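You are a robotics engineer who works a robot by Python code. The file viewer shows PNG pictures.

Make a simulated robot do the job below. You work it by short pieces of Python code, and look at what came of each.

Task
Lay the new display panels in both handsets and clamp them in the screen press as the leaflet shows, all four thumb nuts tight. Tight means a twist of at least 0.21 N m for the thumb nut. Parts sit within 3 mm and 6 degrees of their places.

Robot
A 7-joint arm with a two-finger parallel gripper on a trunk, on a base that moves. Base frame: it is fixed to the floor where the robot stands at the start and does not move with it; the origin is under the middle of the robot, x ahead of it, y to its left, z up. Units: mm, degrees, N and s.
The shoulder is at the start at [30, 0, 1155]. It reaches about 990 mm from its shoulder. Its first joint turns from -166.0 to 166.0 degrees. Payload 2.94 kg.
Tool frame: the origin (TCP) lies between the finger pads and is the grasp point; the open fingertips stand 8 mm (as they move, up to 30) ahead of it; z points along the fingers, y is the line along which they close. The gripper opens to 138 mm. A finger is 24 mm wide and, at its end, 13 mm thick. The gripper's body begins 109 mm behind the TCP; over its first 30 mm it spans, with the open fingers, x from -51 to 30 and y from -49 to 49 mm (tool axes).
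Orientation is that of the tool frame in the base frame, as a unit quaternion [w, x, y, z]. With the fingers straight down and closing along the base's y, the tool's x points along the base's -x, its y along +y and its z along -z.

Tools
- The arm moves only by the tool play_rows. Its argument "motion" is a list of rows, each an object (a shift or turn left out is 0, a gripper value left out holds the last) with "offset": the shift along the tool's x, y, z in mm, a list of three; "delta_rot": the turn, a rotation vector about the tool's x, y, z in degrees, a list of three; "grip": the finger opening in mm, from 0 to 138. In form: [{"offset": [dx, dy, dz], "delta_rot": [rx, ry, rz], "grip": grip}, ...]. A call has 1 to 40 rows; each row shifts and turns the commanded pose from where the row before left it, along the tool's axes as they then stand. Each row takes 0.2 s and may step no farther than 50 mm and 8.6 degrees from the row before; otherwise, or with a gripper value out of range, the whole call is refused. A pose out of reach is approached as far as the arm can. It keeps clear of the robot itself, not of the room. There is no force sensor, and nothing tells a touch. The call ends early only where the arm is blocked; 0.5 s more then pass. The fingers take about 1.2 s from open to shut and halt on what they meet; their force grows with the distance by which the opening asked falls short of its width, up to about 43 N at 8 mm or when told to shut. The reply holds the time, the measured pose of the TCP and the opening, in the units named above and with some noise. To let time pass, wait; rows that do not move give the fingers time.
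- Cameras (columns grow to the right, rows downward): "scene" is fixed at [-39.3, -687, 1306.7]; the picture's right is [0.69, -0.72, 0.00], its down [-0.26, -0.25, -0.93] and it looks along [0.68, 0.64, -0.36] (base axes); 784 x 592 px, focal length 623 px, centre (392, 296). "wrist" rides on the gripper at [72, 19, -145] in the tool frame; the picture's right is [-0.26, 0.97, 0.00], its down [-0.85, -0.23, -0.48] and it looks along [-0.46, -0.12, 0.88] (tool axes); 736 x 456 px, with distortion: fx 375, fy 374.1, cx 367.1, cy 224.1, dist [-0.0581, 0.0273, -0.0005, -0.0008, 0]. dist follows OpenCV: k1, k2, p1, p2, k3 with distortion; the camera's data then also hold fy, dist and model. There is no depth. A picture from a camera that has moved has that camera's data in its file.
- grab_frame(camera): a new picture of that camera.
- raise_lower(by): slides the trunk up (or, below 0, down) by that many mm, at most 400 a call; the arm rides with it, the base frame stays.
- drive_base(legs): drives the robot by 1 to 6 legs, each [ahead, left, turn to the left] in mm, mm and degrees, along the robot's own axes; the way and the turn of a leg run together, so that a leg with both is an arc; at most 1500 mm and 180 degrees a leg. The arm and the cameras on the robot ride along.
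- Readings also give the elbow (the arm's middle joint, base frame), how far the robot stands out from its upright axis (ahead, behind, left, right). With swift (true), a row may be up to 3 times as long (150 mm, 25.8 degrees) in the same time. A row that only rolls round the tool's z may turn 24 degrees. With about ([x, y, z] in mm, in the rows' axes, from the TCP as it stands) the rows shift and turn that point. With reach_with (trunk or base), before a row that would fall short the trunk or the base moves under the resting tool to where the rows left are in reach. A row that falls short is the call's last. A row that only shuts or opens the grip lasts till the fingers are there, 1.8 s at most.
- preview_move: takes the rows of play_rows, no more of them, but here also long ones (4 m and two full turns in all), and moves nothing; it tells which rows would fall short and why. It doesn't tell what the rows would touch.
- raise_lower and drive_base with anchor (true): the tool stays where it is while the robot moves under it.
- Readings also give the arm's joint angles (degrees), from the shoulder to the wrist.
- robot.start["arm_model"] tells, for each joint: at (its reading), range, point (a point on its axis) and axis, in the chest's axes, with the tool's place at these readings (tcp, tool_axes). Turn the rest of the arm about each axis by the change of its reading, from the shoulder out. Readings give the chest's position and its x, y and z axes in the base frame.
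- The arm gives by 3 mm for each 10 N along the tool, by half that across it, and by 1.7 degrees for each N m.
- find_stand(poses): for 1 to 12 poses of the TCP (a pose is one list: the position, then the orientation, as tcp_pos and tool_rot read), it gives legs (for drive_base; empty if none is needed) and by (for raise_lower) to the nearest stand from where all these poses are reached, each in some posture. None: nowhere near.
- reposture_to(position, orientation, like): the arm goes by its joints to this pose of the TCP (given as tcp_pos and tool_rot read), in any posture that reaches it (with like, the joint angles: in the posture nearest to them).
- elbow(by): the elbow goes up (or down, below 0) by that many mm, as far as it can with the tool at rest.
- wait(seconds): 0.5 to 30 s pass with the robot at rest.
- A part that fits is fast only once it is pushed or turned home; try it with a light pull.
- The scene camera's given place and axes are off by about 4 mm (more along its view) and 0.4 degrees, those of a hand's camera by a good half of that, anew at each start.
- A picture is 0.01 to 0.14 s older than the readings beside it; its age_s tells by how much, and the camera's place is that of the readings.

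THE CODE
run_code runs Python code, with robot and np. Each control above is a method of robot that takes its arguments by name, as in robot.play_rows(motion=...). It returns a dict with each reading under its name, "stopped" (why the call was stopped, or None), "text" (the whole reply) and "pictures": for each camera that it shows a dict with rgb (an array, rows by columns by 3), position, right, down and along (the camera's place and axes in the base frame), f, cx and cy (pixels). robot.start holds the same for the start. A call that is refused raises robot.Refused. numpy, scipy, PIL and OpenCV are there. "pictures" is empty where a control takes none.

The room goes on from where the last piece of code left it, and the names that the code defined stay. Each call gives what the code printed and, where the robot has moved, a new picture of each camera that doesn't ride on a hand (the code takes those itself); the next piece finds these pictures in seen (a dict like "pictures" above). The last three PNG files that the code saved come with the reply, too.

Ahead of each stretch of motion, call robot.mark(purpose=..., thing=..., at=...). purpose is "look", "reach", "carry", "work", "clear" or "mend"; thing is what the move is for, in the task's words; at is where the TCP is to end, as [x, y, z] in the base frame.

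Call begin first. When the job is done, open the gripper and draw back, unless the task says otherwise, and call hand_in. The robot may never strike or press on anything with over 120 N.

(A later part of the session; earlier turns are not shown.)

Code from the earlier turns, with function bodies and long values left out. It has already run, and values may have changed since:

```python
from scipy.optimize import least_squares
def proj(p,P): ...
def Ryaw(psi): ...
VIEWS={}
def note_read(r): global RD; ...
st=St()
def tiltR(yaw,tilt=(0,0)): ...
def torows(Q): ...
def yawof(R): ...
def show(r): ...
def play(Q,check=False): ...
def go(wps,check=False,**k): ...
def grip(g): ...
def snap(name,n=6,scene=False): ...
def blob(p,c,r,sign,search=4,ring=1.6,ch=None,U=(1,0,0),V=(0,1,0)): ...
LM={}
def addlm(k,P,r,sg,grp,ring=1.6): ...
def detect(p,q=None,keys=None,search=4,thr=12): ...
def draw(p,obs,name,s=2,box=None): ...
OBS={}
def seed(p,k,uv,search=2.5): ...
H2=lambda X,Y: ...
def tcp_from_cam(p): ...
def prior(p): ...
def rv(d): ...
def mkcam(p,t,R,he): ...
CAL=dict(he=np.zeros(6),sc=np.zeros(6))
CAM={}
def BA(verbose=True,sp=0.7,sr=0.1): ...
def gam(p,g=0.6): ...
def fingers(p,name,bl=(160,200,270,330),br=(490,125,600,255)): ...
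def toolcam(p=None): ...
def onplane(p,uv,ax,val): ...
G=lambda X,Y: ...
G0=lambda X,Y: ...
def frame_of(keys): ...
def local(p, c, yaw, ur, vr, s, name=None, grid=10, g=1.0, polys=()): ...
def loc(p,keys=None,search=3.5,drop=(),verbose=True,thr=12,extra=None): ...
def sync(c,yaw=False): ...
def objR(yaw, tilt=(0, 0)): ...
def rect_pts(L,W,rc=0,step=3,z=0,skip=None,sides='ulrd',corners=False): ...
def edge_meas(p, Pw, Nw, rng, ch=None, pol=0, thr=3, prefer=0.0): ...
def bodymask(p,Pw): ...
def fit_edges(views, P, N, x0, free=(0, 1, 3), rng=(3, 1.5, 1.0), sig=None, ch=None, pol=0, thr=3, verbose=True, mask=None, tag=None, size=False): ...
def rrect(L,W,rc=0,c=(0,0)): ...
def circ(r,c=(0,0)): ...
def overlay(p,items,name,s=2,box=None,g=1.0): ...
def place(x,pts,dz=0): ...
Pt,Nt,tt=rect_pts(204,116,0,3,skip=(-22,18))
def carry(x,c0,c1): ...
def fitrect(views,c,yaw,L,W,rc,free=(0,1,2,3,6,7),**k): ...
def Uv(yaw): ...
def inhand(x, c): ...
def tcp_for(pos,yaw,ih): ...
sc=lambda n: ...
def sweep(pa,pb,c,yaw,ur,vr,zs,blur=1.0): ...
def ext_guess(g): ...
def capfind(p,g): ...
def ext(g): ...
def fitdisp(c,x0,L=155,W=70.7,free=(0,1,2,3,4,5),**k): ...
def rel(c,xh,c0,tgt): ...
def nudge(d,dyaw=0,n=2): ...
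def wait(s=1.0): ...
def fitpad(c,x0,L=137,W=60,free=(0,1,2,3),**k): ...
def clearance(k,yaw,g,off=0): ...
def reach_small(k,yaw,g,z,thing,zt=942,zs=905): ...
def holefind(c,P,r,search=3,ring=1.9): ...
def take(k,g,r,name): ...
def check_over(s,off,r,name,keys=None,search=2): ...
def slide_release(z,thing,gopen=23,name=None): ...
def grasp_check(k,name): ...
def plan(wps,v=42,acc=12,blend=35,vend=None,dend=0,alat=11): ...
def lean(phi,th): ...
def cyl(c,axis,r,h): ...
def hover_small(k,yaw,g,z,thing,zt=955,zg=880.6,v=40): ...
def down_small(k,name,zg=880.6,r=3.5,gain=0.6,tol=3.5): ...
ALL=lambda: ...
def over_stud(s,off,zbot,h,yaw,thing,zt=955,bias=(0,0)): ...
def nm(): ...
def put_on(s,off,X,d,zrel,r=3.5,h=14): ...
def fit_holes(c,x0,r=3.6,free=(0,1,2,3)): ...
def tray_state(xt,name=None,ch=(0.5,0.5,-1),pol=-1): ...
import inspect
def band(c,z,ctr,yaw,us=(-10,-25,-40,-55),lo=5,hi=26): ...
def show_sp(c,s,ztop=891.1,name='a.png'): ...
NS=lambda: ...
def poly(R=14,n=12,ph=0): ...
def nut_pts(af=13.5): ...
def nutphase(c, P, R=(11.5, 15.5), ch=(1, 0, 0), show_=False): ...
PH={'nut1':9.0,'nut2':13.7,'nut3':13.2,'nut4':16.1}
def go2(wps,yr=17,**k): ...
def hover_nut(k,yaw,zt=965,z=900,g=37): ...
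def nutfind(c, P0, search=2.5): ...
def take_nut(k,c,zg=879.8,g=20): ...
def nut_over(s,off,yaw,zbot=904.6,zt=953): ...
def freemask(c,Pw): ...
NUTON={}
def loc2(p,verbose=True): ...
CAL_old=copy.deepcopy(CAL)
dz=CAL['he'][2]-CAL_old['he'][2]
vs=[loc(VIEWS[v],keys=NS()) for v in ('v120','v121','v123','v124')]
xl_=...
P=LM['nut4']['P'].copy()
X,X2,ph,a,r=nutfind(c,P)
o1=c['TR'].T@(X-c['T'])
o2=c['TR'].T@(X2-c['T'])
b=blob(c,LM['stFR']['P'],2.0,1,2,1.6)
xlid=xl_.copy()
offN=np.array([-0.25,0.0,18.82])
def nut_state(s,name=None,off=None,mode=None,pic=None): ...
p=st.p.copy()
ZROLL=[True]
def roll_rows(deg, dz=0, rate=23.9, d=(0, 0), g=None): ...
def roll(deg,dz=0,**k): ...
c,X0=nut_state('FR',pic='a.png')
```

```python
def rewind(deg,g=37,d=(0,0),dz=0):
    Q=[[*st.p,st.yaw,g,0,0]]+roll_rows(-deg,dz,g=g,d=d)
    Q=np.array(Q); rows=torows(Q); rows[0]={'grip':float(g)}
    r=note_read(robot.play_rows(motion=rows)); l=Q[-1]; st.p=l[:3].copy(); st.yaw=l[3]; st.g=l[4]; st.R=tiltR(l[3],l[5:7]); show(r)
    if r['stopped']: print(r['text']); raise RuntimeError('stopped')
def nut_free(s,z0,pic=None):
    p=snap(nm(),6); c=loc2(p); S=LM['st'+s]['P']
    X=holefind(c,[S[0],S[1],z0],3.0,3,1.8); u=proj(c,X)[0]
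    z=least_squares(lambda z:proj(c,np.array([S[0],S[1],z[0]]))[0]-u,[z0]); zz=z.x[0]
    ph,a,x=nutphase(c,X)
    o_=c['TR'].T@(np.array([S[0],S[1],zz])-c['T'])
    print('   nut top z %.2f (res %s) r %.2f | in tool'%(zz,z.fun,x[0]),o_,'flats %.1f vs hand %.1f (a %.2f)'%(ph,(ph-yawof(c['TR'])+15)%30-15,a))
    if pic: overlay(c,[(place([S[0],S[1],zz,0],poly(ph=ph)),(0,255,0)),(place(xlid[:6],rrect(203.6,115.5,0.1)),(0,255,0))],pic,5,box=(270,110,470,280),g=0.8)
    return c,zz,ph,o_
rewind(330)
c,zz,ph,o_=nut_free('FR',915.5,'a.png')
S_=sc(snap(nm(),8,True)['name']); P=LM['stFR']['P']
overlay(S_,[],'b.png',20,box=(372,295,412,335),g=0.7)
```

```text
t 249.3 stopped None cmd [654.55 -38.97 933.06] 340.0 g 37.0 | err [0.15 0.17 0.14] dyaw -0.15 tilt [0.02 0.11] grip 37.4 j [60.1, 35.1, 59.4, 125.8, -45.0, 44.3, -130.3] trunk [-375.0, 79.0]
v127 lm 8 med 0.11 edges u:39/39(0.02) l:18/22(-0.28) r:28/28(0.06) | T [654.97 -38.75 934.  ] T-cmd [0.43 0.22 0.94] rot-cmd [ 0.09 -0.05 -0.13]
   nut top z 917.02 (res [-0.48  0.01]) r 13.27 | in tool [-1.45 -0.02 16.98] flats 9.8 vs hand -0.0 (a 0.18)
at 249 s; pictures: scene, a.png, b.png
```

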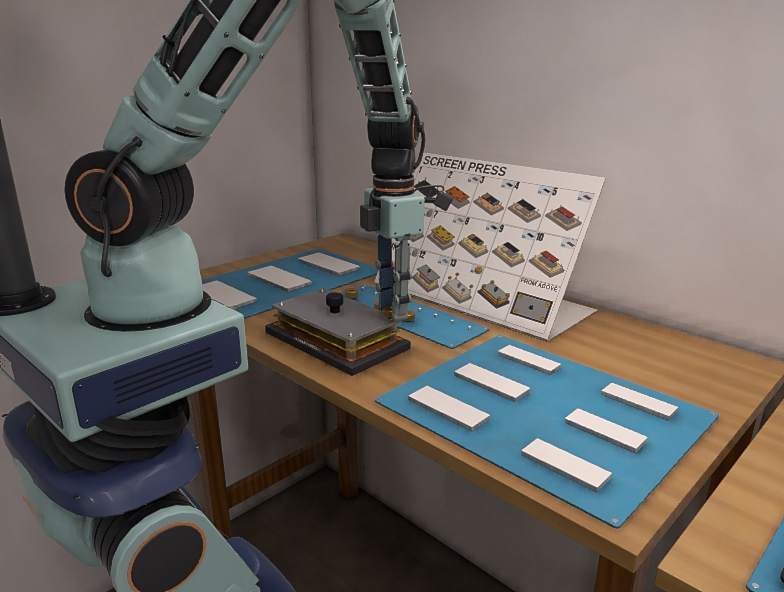

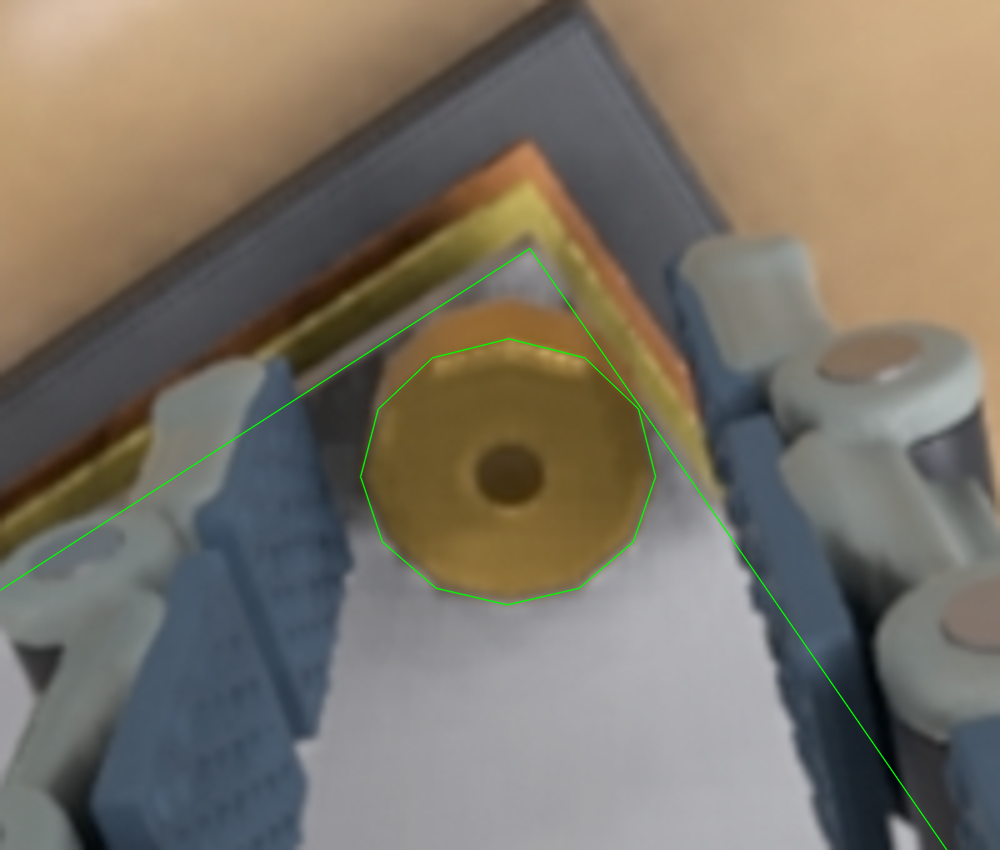

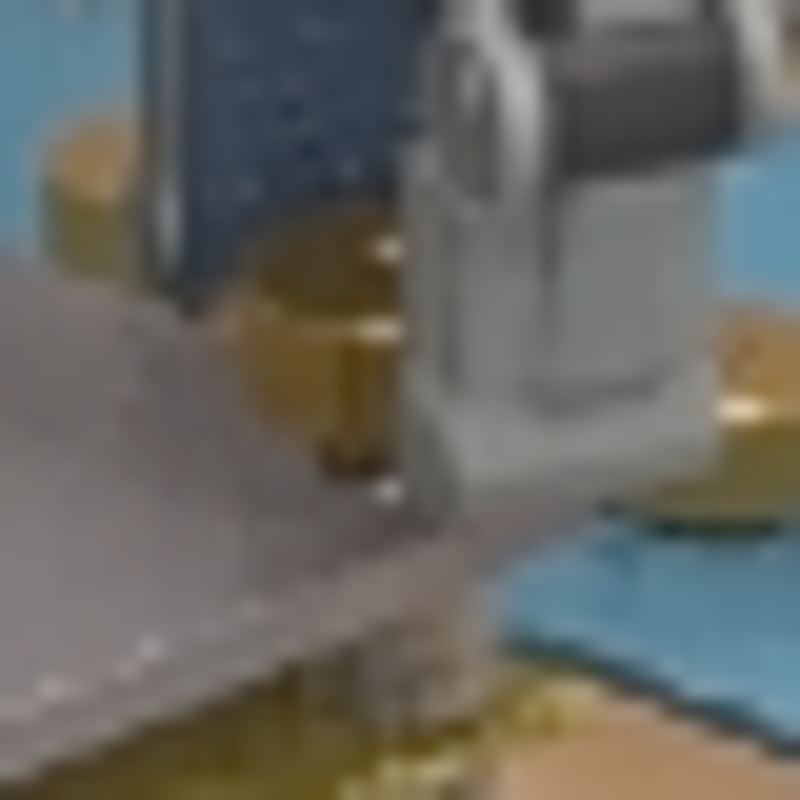

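```python
def regrip(c,o_,g=20,gain=0.7,ztool=None):
    e=(c['TR']@np.array([o_[0],o_[1],0]))[:2]; dz=0 if ztool is None else ztool-o_[2]
    if np.hypot(*e)>0.7 or abs(dz)>1: nudge([*(gain*e),dz*0.8 if abs(dz)>1 else 0],0,1)
    grip(g)
def held(s,pic=None):
    p=snap(nm(),6); c=loc2(p); S=LM['st'+s]['P']
    X=holefind(c,c['T']+c['TR']@np.array([0,0,18.]),3.0,3,1.8); u=proj(c,X)[0]
    z=least_squares(lambda z:proj(c,np.array([S[0],S[1],z[0]]))[0]-u,[915.]); zz=z.x[0]
    ph,a,x=nutphase(c,X)
    lag=(yawof(c['TR'])-st.yaw+180)%360-180
    print('   nut top z %.2f bore px %s flats vs hand %.1f (a %.2f) hand lag %.2f'%(zz,u,(ph-yawof(c['TR'])+15)%30-15,a,lag))
    if pic: overlay(c,[(place([S[0],S[1],zz,0],poly(ph=ph)),(0,255,0))],pic,5,box=(270,110,470,280),g=0.8)
    return c,zz,lag
robot.mark(purpose='work',thing='thumb nut',at=[653.6,-38.2,932.1])
regrip(c,o_)
c,zz,lag=held('FR')
roll(330,0.95)
c,zz,lag=held('FR','a.png')
rewind(330)
c,zz,ph,o_=nut_free('FR',916,'b.png')
```

```text
t 250.1 stopped None cmd [653.6  -38.6  933.06] 340.0 g 37.0 | err [-0.9   1.2  -0.16] dyaw -0.15 tilt [0.04 0.23] grip 37.4 j [60.2, 34.9, 59.4, 126.1, -45.0, 44.0, -130.2] trunk [-375.0, 79.0]
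t 251.0 stopped None cmd [653.6  -38.6  933.06] 340.0 g 20.0 | err [-0.9   1.2  -0.16] dyaw -0.15 tilt [0.04 0.23] grip 26.9 j [60.1, 35.0, 59.4, 126.1, -45.1, 44.0, -130.2] trunk [-375.0, 79.0]
v129 lm 8 med 0.10 edges u:39/39(0.05) l:12/18(-0.11) r:29/29(0.04) | T [653.4  -38.35 933.4 ] T-cmd [-0.19  0.26  0.34] rot-cmd [ 0.15 -0.09 -0.14]
   nut top z 917.16 bore px [370.33 202.63] flats vs hand 1.8 (a 0.16) hand lag -0.14
t 254.6 stopped None cmd [653.6  -38.6  932.11] 10.0 g 20.0 | err [-0.1   0.   -0.31] dyaw -0.48 tilt [0.1  0.12] grip 26.9 j [-6.6, 22.0, -19.1, 126.2, 13.2, 33.6, 148.1] trunk [-375.0, 79.0]
v130 lm 2 med 0.76 edges u:57/57(-0.01) l:15/19(0.39) r:45/45(0.07) d:39/39(0.04) | T [653.28 -38.28 931.77] T-cmd [-0.31  0.32 -0.34] rot-cmd [ 0.45 -0.29 -0.31]
   nut top z 915.75 bore px [370.26 202.52] flats vs hand -1.4 (a 0.13) hand lag -0.31
t 258.6 stopped None cmd [653.6  -38.6  932.11] 340.0 g 37.0 | err [ 0.1   1.2  -0.31] dyaw 0.30 tilt [ 0.09 -0.13] grip 37.2 j [59.5, 34.8, 58.9, 126.2, -45.3, 43.8, -130.1] trunk [-375.0, 79.0]
v131 lm 8 med 0.18 edges u:40/40(0.01) l:15/19(-0.27) r:30/30(0.01) d:1/1(0.13) | T [653.08 -37.56 932.34] T-cmd [-0.52  1.04  0.23] rot-cmd [-0.16 -0.09  0.26]
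   nut top z 916.10 (res [-0.26  0.01]) r 13.11 | in tool [ 0.69  0.38 16.24] flats 11.0 vs hand 0.8 (a 0.13)
at 259 s; pictures: scene, a.png, b.png
```

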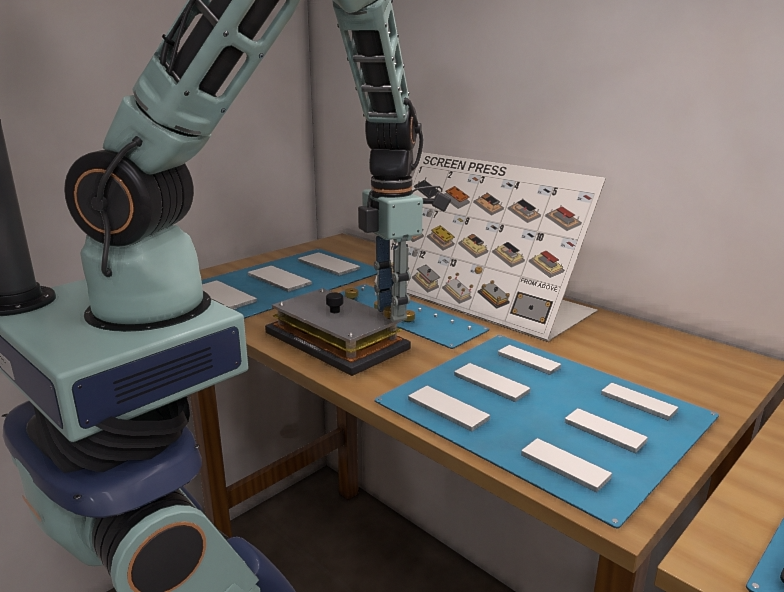

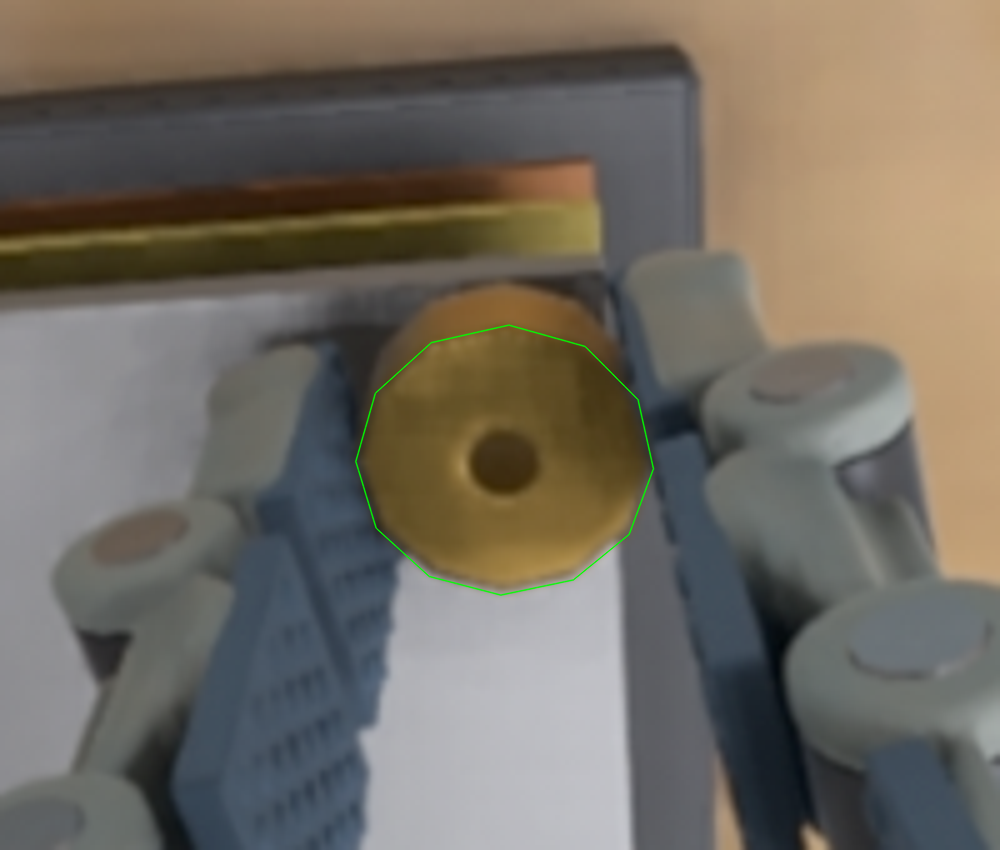

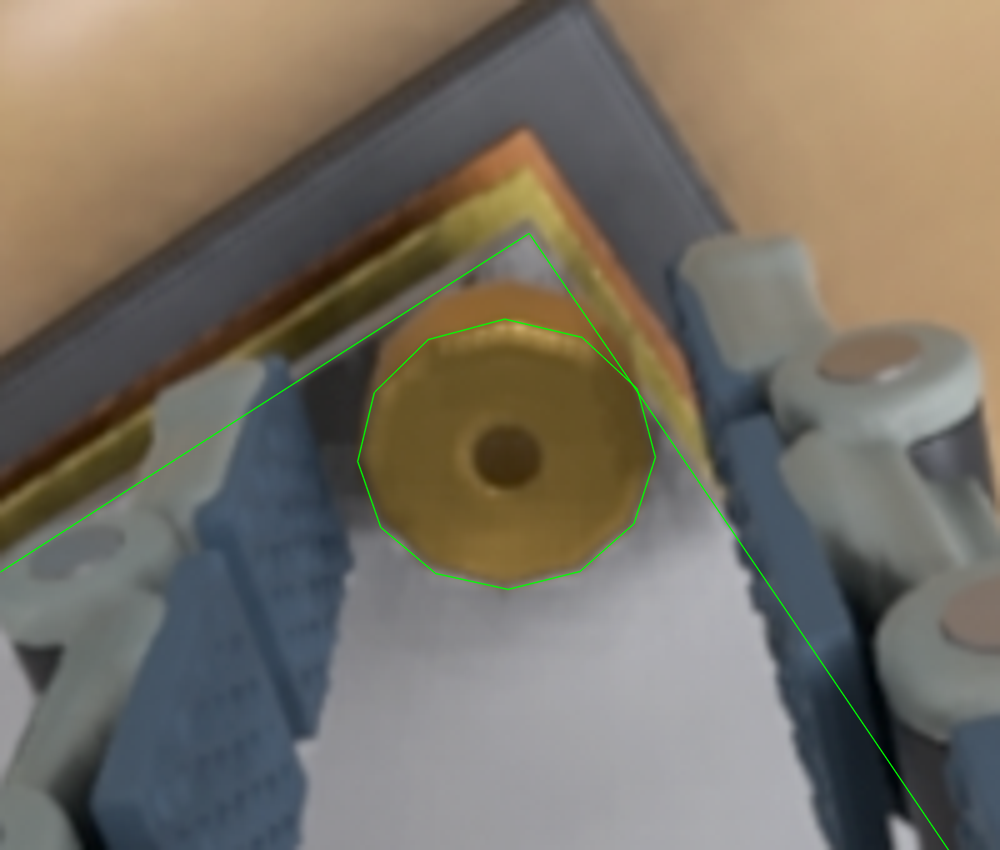

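```python
def stroke(deg,g=20,dz=None,d=(0,0)):
    dz=deg/360 if dz is None else dz
    Q=np.array([[*st.p,st.yaw,g,0,0]]+roll_rows(deg,dz,g=g,d=d)); rows=torows(Q); rows[0]={'grip':float(g)}
    if abs(st.g-g)<1e-6: rows=rows[1:]
    r=note_read(robot.play_rows(motion=rows)); l=Q[-1]; st.p=l[:3].copy(); st.yaw=l[3]; st.g=l[4]; st.R=tiltR(l[3],l[5:7]); show(r)
    if r['stopped']: print(r['text']); raise RuntimeError('stopped')
robot.mark(purpose='work',thing='thumb nut',at=[653.6,-38.2,931.2])
stroke(330)
c,zz,lag=held('FR','a.png')
assert abs(lag)<0.8
rewind(330)
c,zz,ph,o_=nut_free('FR',915,'b.png')
```

```text
t 262.8 stopped None cmd [653.6  -38.6  931.19] 10.0 g 20.0 | err [-0.5   0.3  -0.39] dyaw -0.36 tilt [ 0.24 -0.09] grip 27.3 j [-7.1, 22.1, -19.5, 126.4, 13.2, 33.2, 148.1] trunk [-375.0, 79.0]
v132 lm 2 med 0.66 edges u:57/57(-0.02) l:14/18(0.49) r:46/46(0.02) d:39/39(0.01) | T [652.86 -38.19 930.6 ] T-cmd [-0.74  0.42 -0.6 ] rot-cmd [ 0.17 -0.3  -0.36]
   nut top z 914.58 bore px [370.05 201.7 ] flats vs hand -1.7 (a 0.12) hand lag -0.36
t 266.9 stopped None cmd [653.6  -38.6  931.19] 340.0 g 37.0 | err [ 0.   -0.4  -1.79] dyaw 0.19 tilt [-0.11  0.02] grip 37.0 j [59.8, 35.5, 59.2, 126.2, -46.2, 44.0, -129.5] trunk [-375.0, 79.0]
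v133 lm 8 med 0.16 edges u:40/40(0.09) l:15/20(-0.23) r:29/29(0.06) | T [652.95 -38.44 930.56] T-cmd [-0.64  0.17 -0.64] rot-cmd [-0.1  -0.02  0.25]
   nut top z 915.21 (res [-0.38  0.01]) r 13.20 | in tool [ 0.55 -0.47 15.35] flats 10.8 vs hand 0.6 (a 0.19)
at 267 s; pictures: scene, a.png, b.png
```

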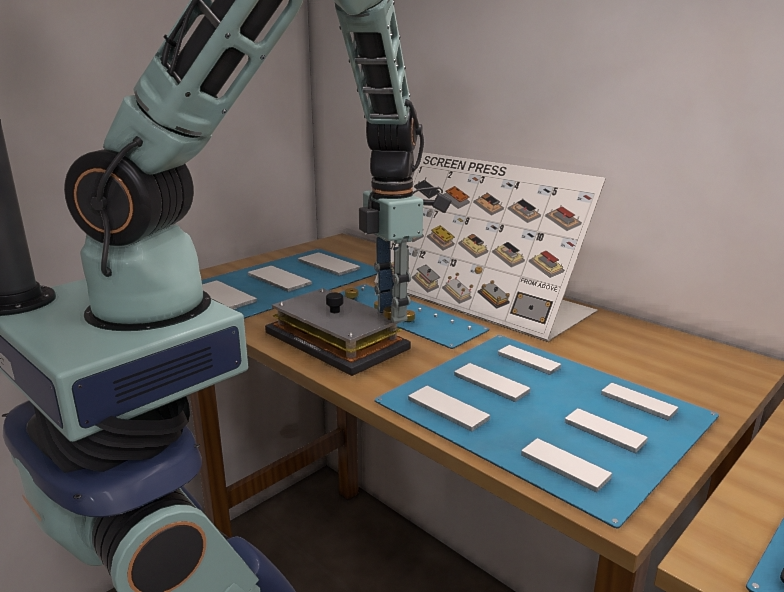

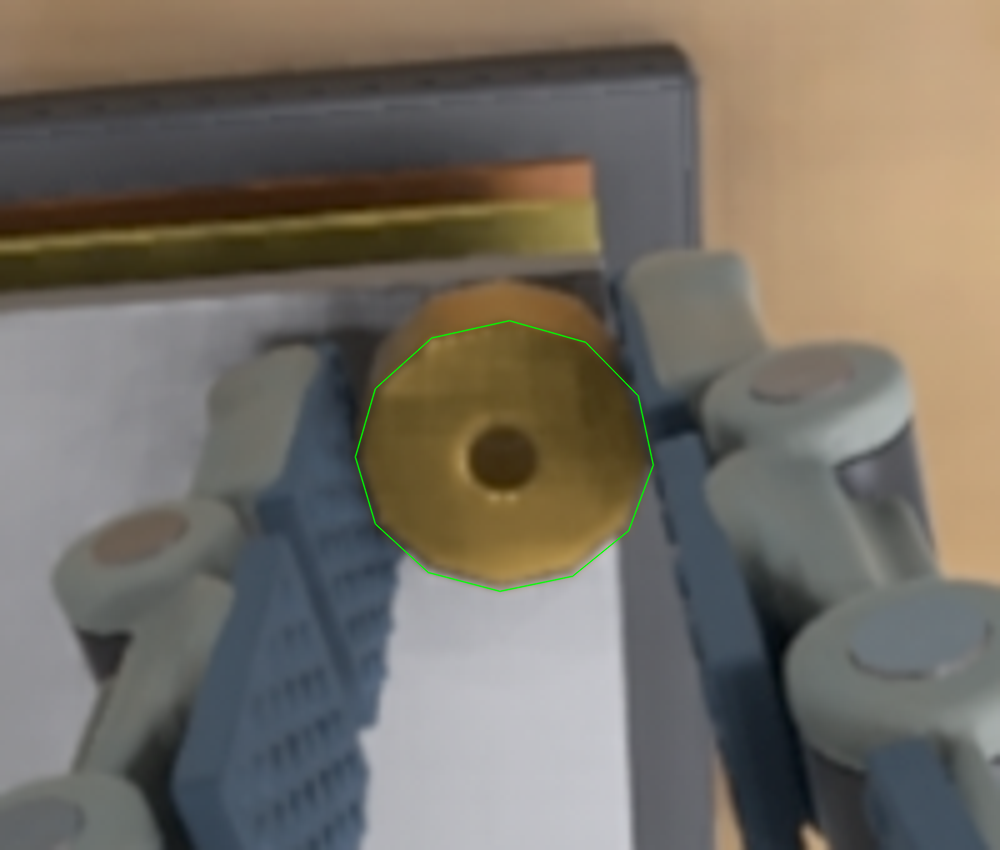

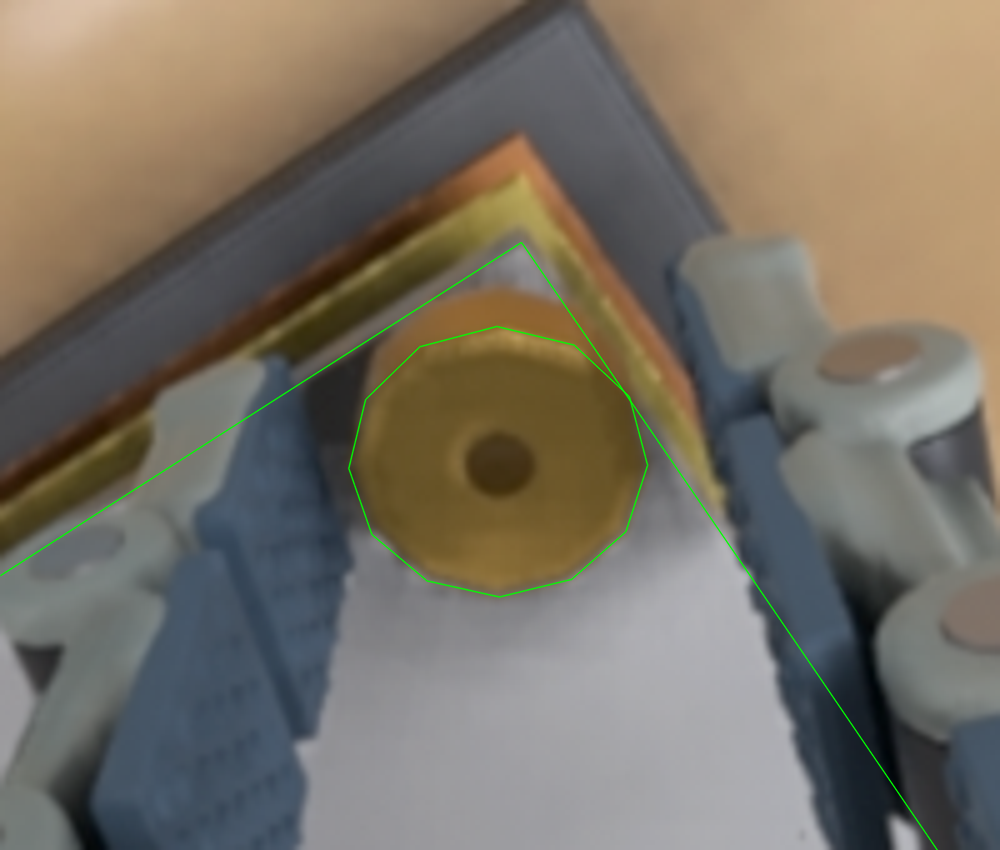

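```python
robot.mark(purpose='work',thing='thumb nut',at=[653.6,-38.2,930.3])
stroke(225,g=21.5)
c,zz,lag=held('FR','a.png')
if abs(lag)<0.8 and RD['grip_width']<27.6:
    stroke(105,g=21.5)
    c,zz,lag=held('FR','b.png')
```

```text
t 270.1 stopped None cmd [653.6  -38.6  930.57] 115.0 g 21.5 | err [-0.4   1.3  -1.07] dyaw -0.09 tilt [ 0.1  -0.06] grip 27.0 j [14.6, 21.3, 5.1, 126.3, -3.5, 32.5, 58.2] trunk [-375.0, 79.0]
v134 lm 9 med 0.09 edges l:25/25(-0.09) r:16/16(-0.04) d:32/32(0.04) | T [653.4  -37.88 929.78] T-cmd [-0.19  0.72 -0.79] rot-cmd [-0.06  0.01 -0.17]
   nut top z 913.81 bore px [370.24 203.74] flats vs hand 0.2 (a 0.16) hand lag -0.17
t 271.7 stopped None cmd [653.6  -38.6  930.28] 10.0 g 21.5 | err [-1.6   1.1  -1.18] dyaw -0.48 tilt [0.11 0.01] grip 27.0 j [-5.7, 22.1, -18.0, 126.3, 12.6, 33.0, 148.6] trunk [-375.0, 79.0]
v135 lm 2 med 0.21 edges u:57/57(0.00) l:16/16(0.27) r:47/47(0.03) d:40/40(0.02) | T [653.58 -38.05 929.26] T-cmd [-0.02  0.55 -1.02] rot-cmd [ 0.19 -0.24 -0.4 ]
   nut top z 914.10 bore px [370.46 203.81] flats vs hand -1.5 (a 0.15) hand lag -0.41
at 272 s; pictures: scene, a.png, b.png
```

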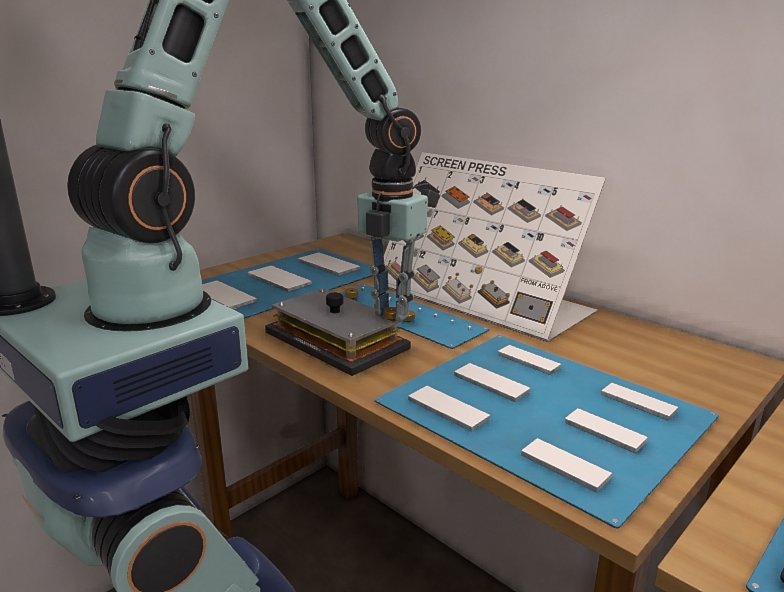

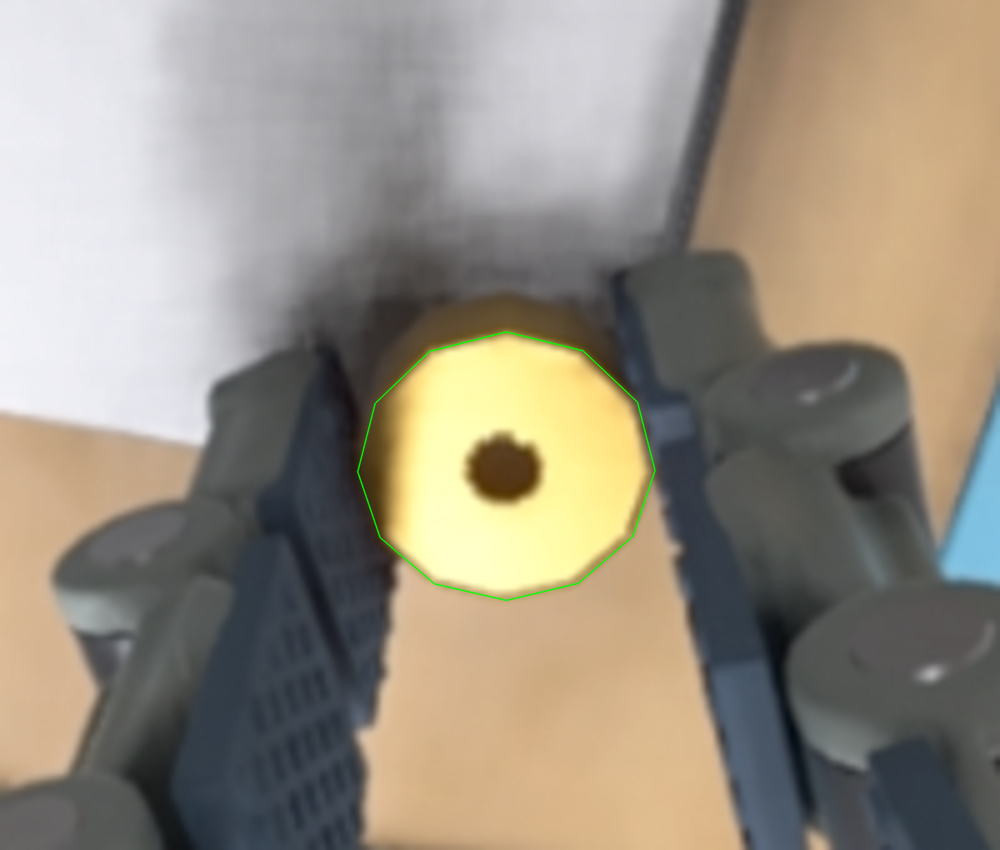

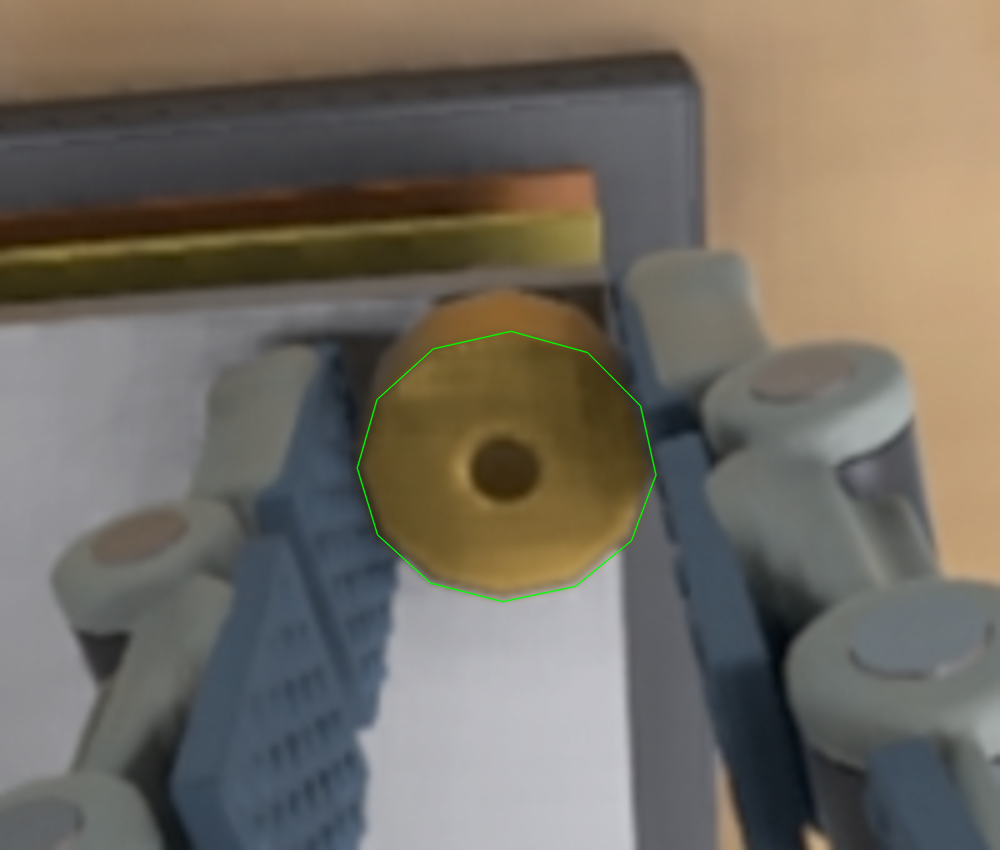

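```python
rewind(330)
c,zz,ph,o_=nut_free('FR',914)
robot.mark(purpose='work',thing='thumb nut',at=[653.6,-38.2,929.8])
tot=0
for i in range(4):
    stroke(75,g=21.5,dz=0.1); tot+=75
    c,zz,lag=held('FR','a.png')
    if lag>0.25 or RD['grip_width']>27.6: break
print(tot)
```

```text
t 275.7 stopped None cmd [653.6  -38.6  930.28] 340.0 g 37.0 | err [-1.8   1.2  -1.58] dyaw -0.04 tilt [-0.02 -0.11] grip 36.4 j [59.0, 35.2, 58.1, 126.2, -45.7, 43.3, -129.6] trunk [-375.0, 79.0]
v136 lm 8 med 0.13 edges u:40/40(0.06) l:19/21(-0.22) r:28/28(-0.01) | T [653.47 -38.06 929.37] T-cmd [-0.12  0.55 -0.9 ] rot-cmd [-0.08 -0.04 -0.19]
   nut top z 914.27 (res [-0.43  0.01]) r 13.20 | in tool [ 0.18  0.07 15.11] flats 10.5 vs hand 0.7 (a 0.15)
t 277.7 stopped None cmd [653.6  -38.6  930.18] 265.0 g 21.5 | err [-0.3   1.   -0.88] dyaw -0.11 tilt [0.01 0.16] grip 27.0 j [46.4, 27.3, 41.6, 126.2, -30.3, 36.7, -68.1] trunk [-375.0, 79.0]
v137 lm 9 med 0.14 edges u:4/4(0.21) l:55/55(-0.00) r:41/41(0.01) d:36/36(0.01) | T [653.27 -37.89 928.89] T-cmd [-0.33  0.72 -1.29] rot-cmd [ 0.15 -0.11 -0.09]
   nut top z 913.65 bore px [370.53 203.31] flats vs hand -0.9 (a 0.15) hand lag -0.09
t 279.4 stopped None cmd [653.6  -38.6  930.08] 190.0 g 21.5 | err [ 0.1   1.3  -0.88] dyaw 0.10 tilt [0.1  0.12] grip 27.0 j [30.2, 22.8, 22.5, 126.4, -15.4, 33.2, -6.6] trunk [-375.0, 79.0]
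v138 lm 7 med 0.13 edges r:34/34(0.05) d:35/35(-0.01) | T [654.36 -37.95 928.92] T-cmd [ 0.76  0.65 -1.16] rot-cmd [ 0.07 -0.15  0.1 ]
   nut top z 913.50 bore px [369.94 202.15] flats vs hand 2.4 (a 0.12) hand lag 0.10
t 281.6 stopped None cmd [653.6  -38.6  929.98] 115.0 g 21.5 | err [-0.6  -0.5   0.22] dyaw 0.00 tilt [-0.06 -0.1 ] grip 28.0 j [15.0, 21.2, 5.6, 126.2, -3.9, 32.6, 58.4] trunk [-375.0, 79.0]
v139 lm 9 med 0.14 edges l:25/25(-0.05) r:16/16(-0.07) d:32/32(0.02) | T [653.6  -38.37 930.72] T-cmd [0.   0.23 0.74] rot-cmd [-0.1  -0.01 -0.01]
   nut top z 913.13 bore px [370.08 201.26] flats vs hand 12.9 (a 0.16) hand lag -0.01
225
at 282 s; pictures: scene, a.png
```

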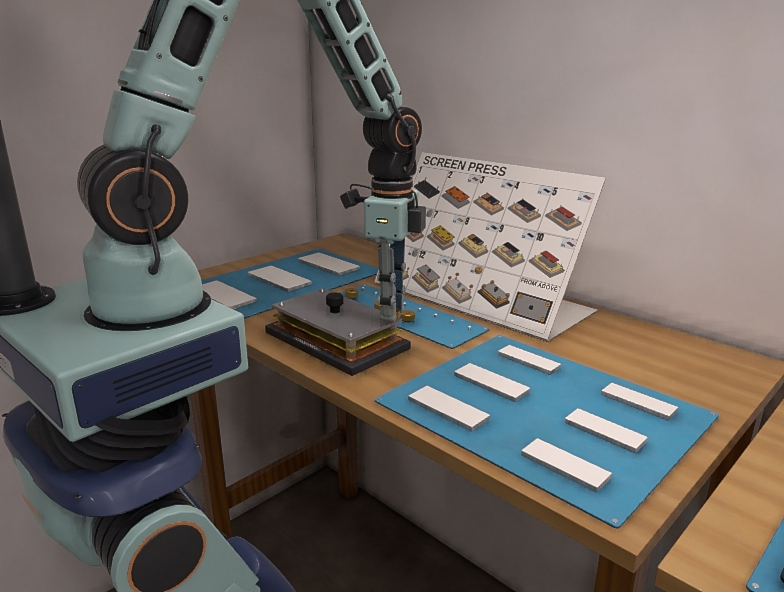

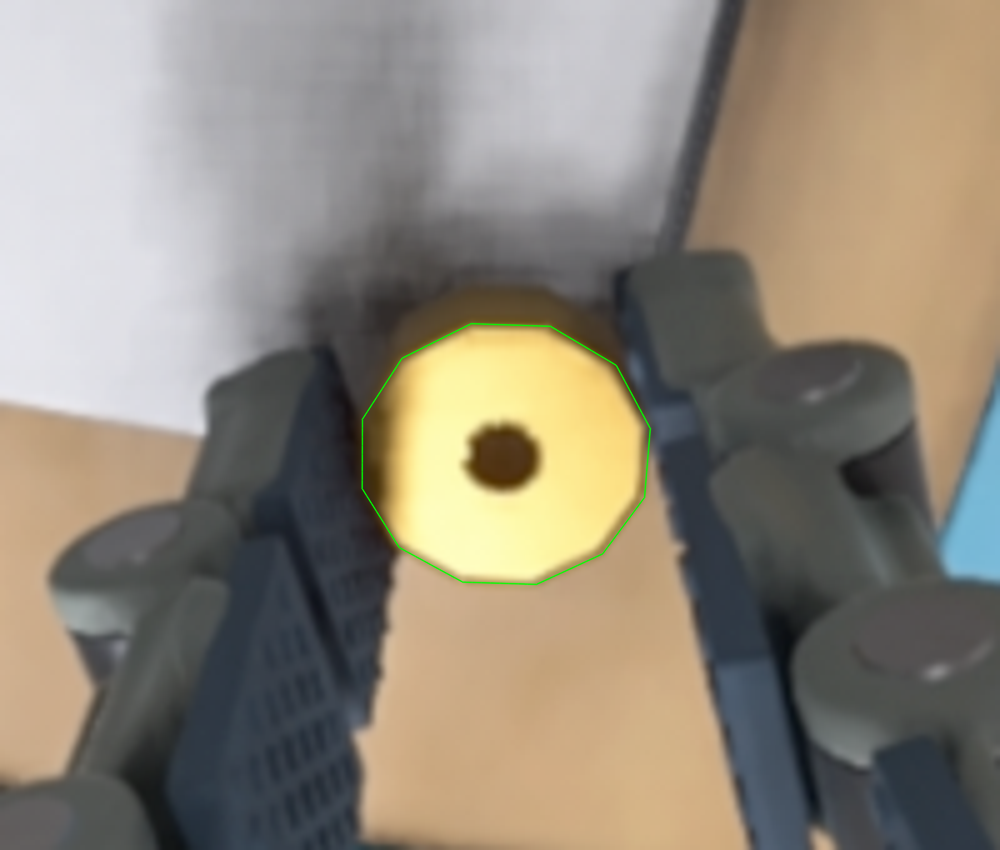

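```python
def slow_turn(deg,n,g=0):
    p=st.p.copy(); y=st.yaw
    Q=np.array([[*p,y,g,0,0]]+[[*p,y-deg*(i+1)/n,g,0,0] for i in range(n)]); rows=torows(Q); rows[0]={'grip':float(g)}
    if abs(st.g-g)<1e-6: rows=rows[1:]
    r=note_read(robot.play_rows(motion=rows)); l=Q[-1]; st.yaw=l[3]; st.g=l[4]; st.R=tiltR(l[3],l[5:7]); show(r)
    if r['stopped']: print(r['text']); raise RuntimeError('stopped')
def phase(c,s):
    X=holefind(c,c['T']+c['TR']@np.array([0,0,17.]),3.0,3,1.8); ph,a,x=nutphase(c,X); return round(float(ph),1)
print('before',phase(c,'FR'))
robot.mark(purpose='work',thing='thumb nut',at=list(st.p))
slow_turn(22,5)
c,zz,lag=held('FR','a.png'); print('world phase',phase(c,'FR'))
```

```text
before 7.9
t 283.2 stopped None cmd [653.6  -38.6  929.98] 93.0 g 0.0 | err [-1.   -0.2   0.22] dyaw 0.81 tilt [-0.24 -0.09] grip 27.2 j [10.1, 21.4, 0.1, 126.0, -0.4, 32.7, 76.4] trunk [-375.0, 79.0]
v140 lm 7 med 0.14 edges l:27/27(0.03) r:15/17(-0.08) d:20/20(-0.03) | T [653.5  -38.22 929.98] T-cmd [-0.1   0.38  0.  ] rot-cmd [-0.1   0.16  1.04]
   nut top z 913.26 bore px [370.22 202.25] flats vs hand 2.9 (a 0.17) hand lag 1.05
world phase 7.0
at 283 s; pictures: scene, a.png
```

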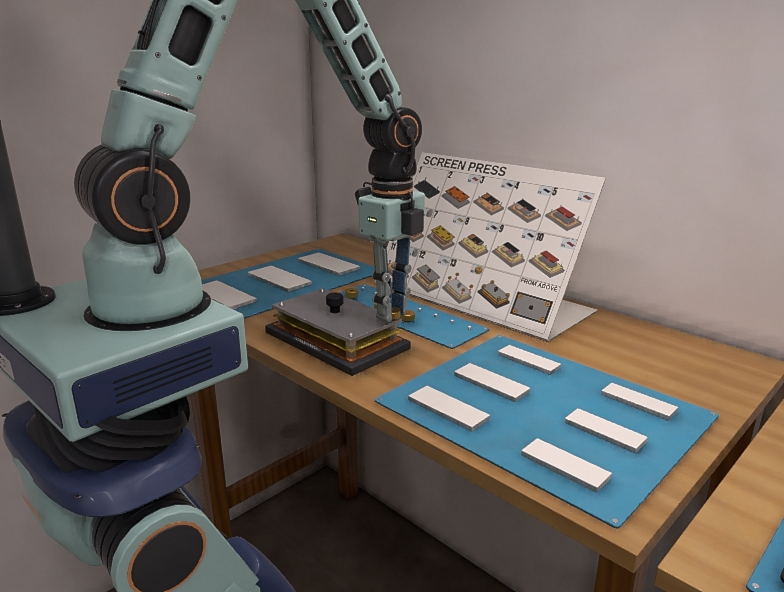

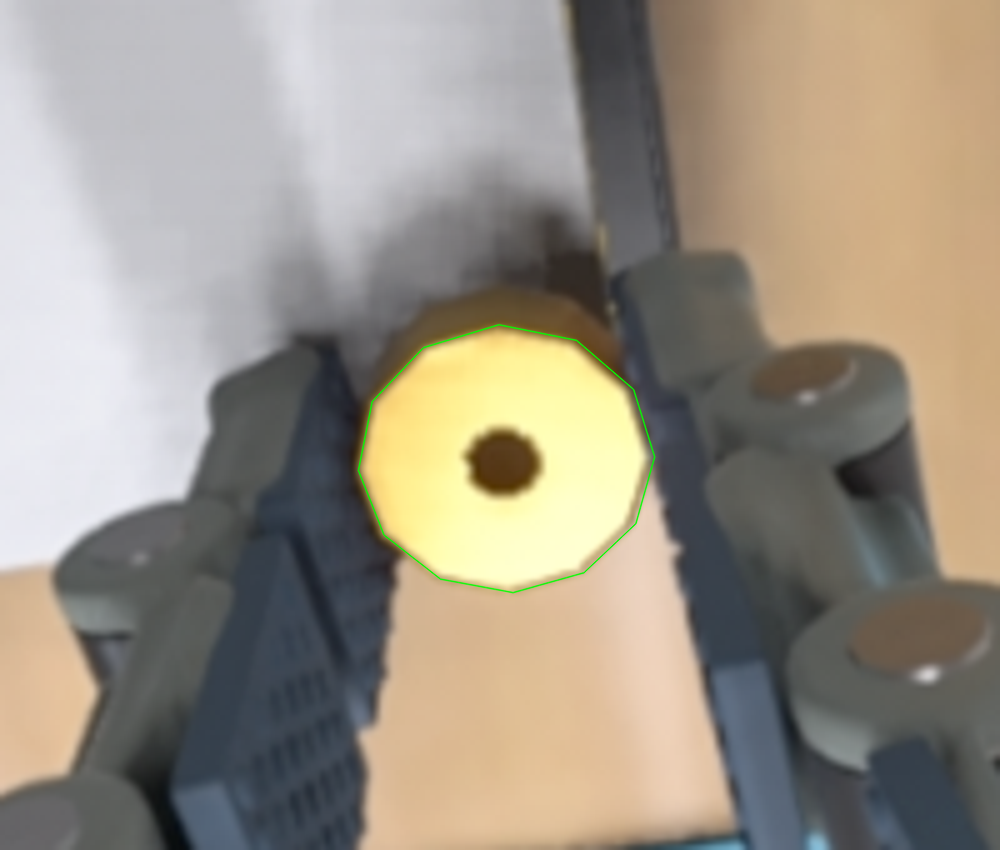

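```python
robot.mark(purpose='clear',thing='thumb nut',at=[st.p[0],st.p[1],955])
grip(37); NUTON['FR']=True
c,zz,ph,o_=nut_free('FR',913.2); PHF={'FR':ph}
def hover_nut(k,yaw,zt=958,z=900,g=37,zc=944):
    P=LM[k]['P']; p=st.p.copy(); y0=st.yaw
    robot.mark(purpose='reach',thing='thumb nut',at=[P[0],P[1],879.5])
    go([dict(p=[p[0],p[1],zc],b=3),dict(p=[p[0],p[1],zt],yaw=y0+0.06*(yaw-y0),b=12),dict(p=[P[0],P[1],zt-8],yaw=y0+0.85*(yaw-y0),g=g,b=40),dict(p=[P[0],P[1],z+8],yaw=yaw,b=4),dict(p=[P[0],P[1],z])],check=True,v=46,acc=13,vend=8,dend=3)
k='nut1'
hover_nut(k,249.0)
c=loc(snap(nm(),8),keys=NS()); cN1=c
P=LM[k]['P']; print(nutphase(c,P))
overlay(c,[(place([*P,0],poly(ph=PH[k])),(0,255,0))],'a.png',2)
```

```text
t 283.7 stopped None cmd [653.6  -38.6  929.98] 93.0 g 37.0 | err [-1.1  -0.1   0.12] dyaw -0.08 tilt [-0.24 -0.09] grip 37.2 j [9.9, 21.3, -0.1, 126.1, -0.3, 32.7, 77.2] trunk [-375.0, 79.0]
v141 lm 7 med 0.13 edges l:27/27(-0.06) r:16/17(-0.11) d:19/19(0.03) | T [653.58 -38.13 929.97] T-cmd [-0.02  0.47 -0.  ] rot-cmd [-0.11  0.23 -0.1 ]
   nut top z 913.23 (res [ 0.26 -0.  ]) r 13.14 | in tool [-0.04  0.12 16.74] flats 6.1 vs hand 3.2 (a 0.16)
t 289.1 stopped None cmd [761.35 174.11 900.  ] 249.0 g 37.0 | err [0.35 1.19 0.1 ] dyaw 0.06 tilt [-0.06  0.09] grip 37.2 j [8.6, 43.8, 34.5, 101.0, -33.2, 45.9, -26.9] trunk [-375.0, 79.0]
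v142 lm {'nut1': 0.25, 'nut2': 0.39, 'peg1': 0.11, 'peg2': 0.06}
  T [762.57 175.97 900.46] T-cmd [1.23 1.86 0.46] T-prior [0.83 1.01 0.44] rot-cmd [-0.06  0.06  0.22]
(np.float64(8.239811747516004), np.float64(0.16679902451252415), array([13.47, -0.24,  0.02]))
at 289 s; pictures: scene, a.png
```

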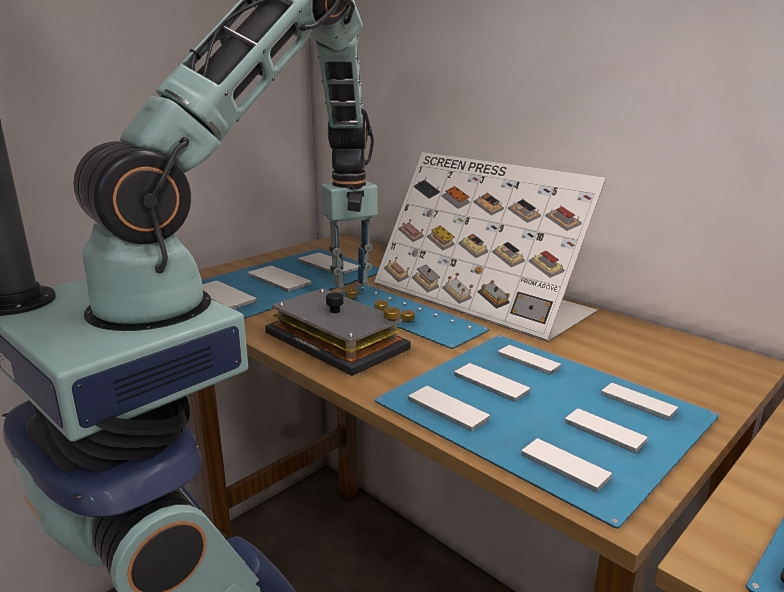

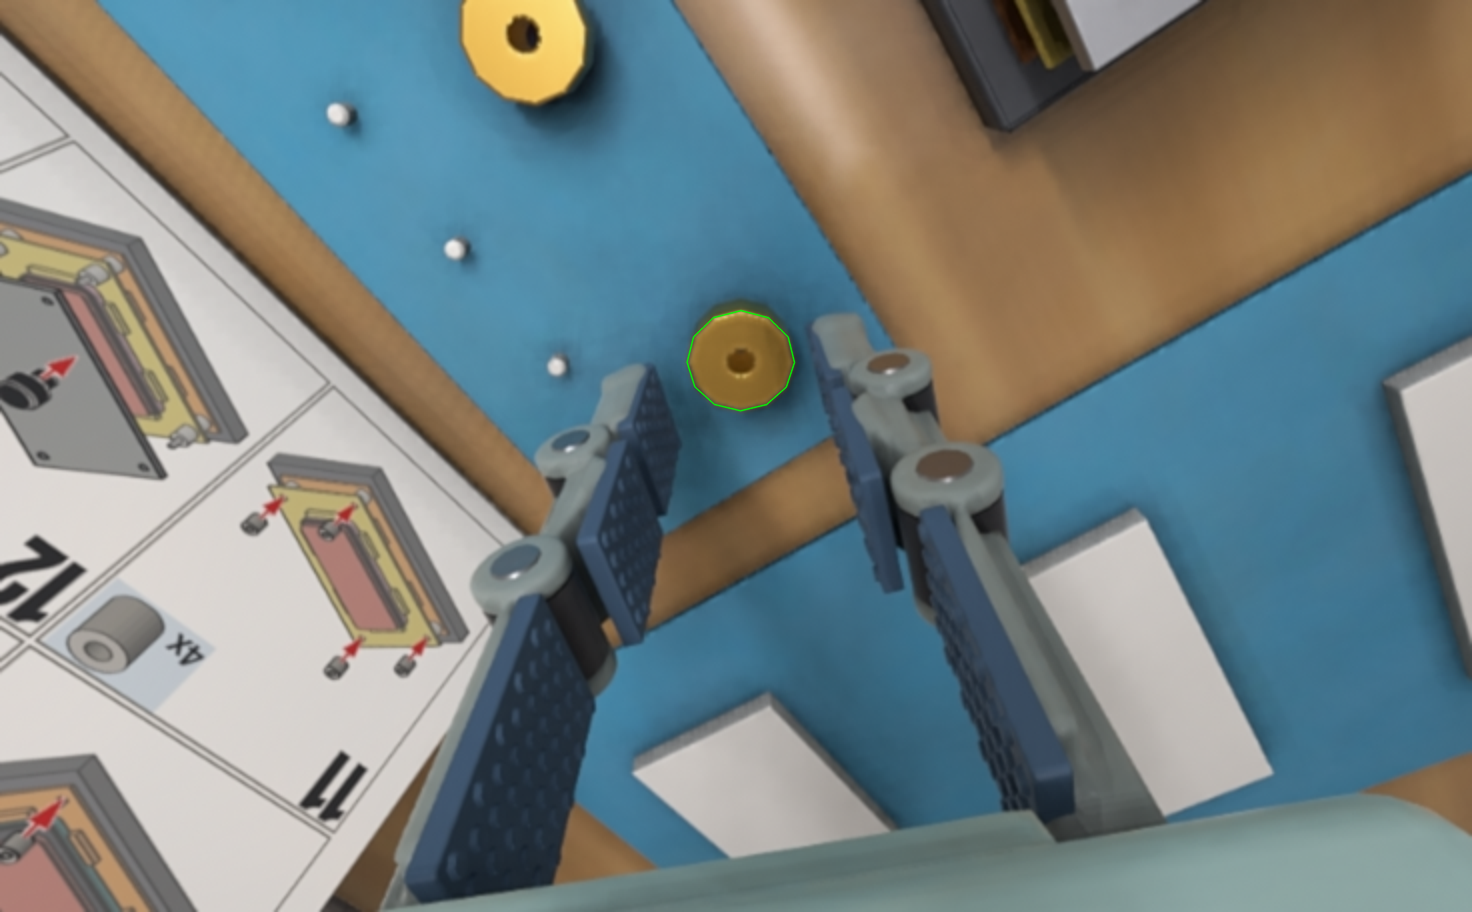

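```python
step=(LM['peg1']['P']-LM['peg6']['P'])/5
for n_,m in (('peg0',1),('peg7',2)): LM[n_]=dict(LM['peg1'],P=LM['peg1']['P']+m*step)
cN1=loc(VIEWS[cN1['name']],keys=NS())
c,o1,o2=take_nut(k,cN1,zg=879.6); cN2=c
offN=np.array([o2[0],0,o2[2]]); print(offN)
s='NL'; y0=397.0
P=LM['st'+s]['P']; tg=np.array([P[0],P[1],920.9])-Ryaw(y0)@offN
Qp=np.vstack([plan([dict(p=[*st.p[:2],953]),dict(p=[tg[0],tg[1],953],yaw=y0),dict(p=tg)])])
print(len(Qp),robot.preview_move(motion=torows(Qp))['text'])
```

```text
v142 lm {'nut1': 0.32, 'nut2': 0.4, 'peg1': 0.12, 'peg2': 0.1, 'peg0': 0.19}
  T [762.57 175.97 900.53] T-cmd [1.22 1.86 0.53] T-prior [0.83 1.01 0.51] rot-cmd [-0.05  0.05  0.21]
seen [-0.03 -0.03  0.  ] [-0.22  0.06  0.  ] 8.287246548015794
t 290.3 stopped None cmd [760.48 173.03 879.6 ] 249.0 g 34.0 | err [-0.78  0.17  0.5 ] dyaw 0.06 tilt [-0.06  0.09] grip 34.3 j [7.7, 45.6, 32.9, 101.6, -34.5, 43.4, -25.9] trunk [-375.0, 79.0]
v143 lm {'nut1': 0.23, 'nut2': 0.46, 'peg1': 0.08, 'peg2': 0.14, 'peg0': 0.17}
  T [760.76 173.93 879.64] T-cmd [0.28 0.9  0.04] T-prior [ 0.35  0.74 -0.47] rot-cmd [-0.05  0.03  0.19]
before grip [-0.38 -0.25 17.9 ]
t 291.1 stopped None cmd [760.48 173.03 879.6 ] 249.0 g 20.0 | err [-0.78  0.07  0.4 ] dyaw 0.06 tilt [-0.06  0.09] grip 27.0 j [7.7, 45.6, 32.9, 101.6, -34.5, 43.4, -25.9] trunk [-375.0, 79.0]
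v144 lm {'nut2': 0.32, 'peg1': 0.06, 'peg2': 0.08, 'peg0': 0.2}
  T [760.77 173.8  879.43] T-cmd [ 0.29  0.77 -0.17] T-prior [ 0.4   0.68 -0.61] rot-cmd [-0.04  0.04  0.14]
in tool: bore [-0.48 -0.04 17.69] outline [-0.55 -0.   17.69] phase 8.966005442413302 -0.1753958148540562 r 13.522916468165914
[-0.55  0.   17.69]
27 every row is in reach
at 291 s; pictures: scene
```

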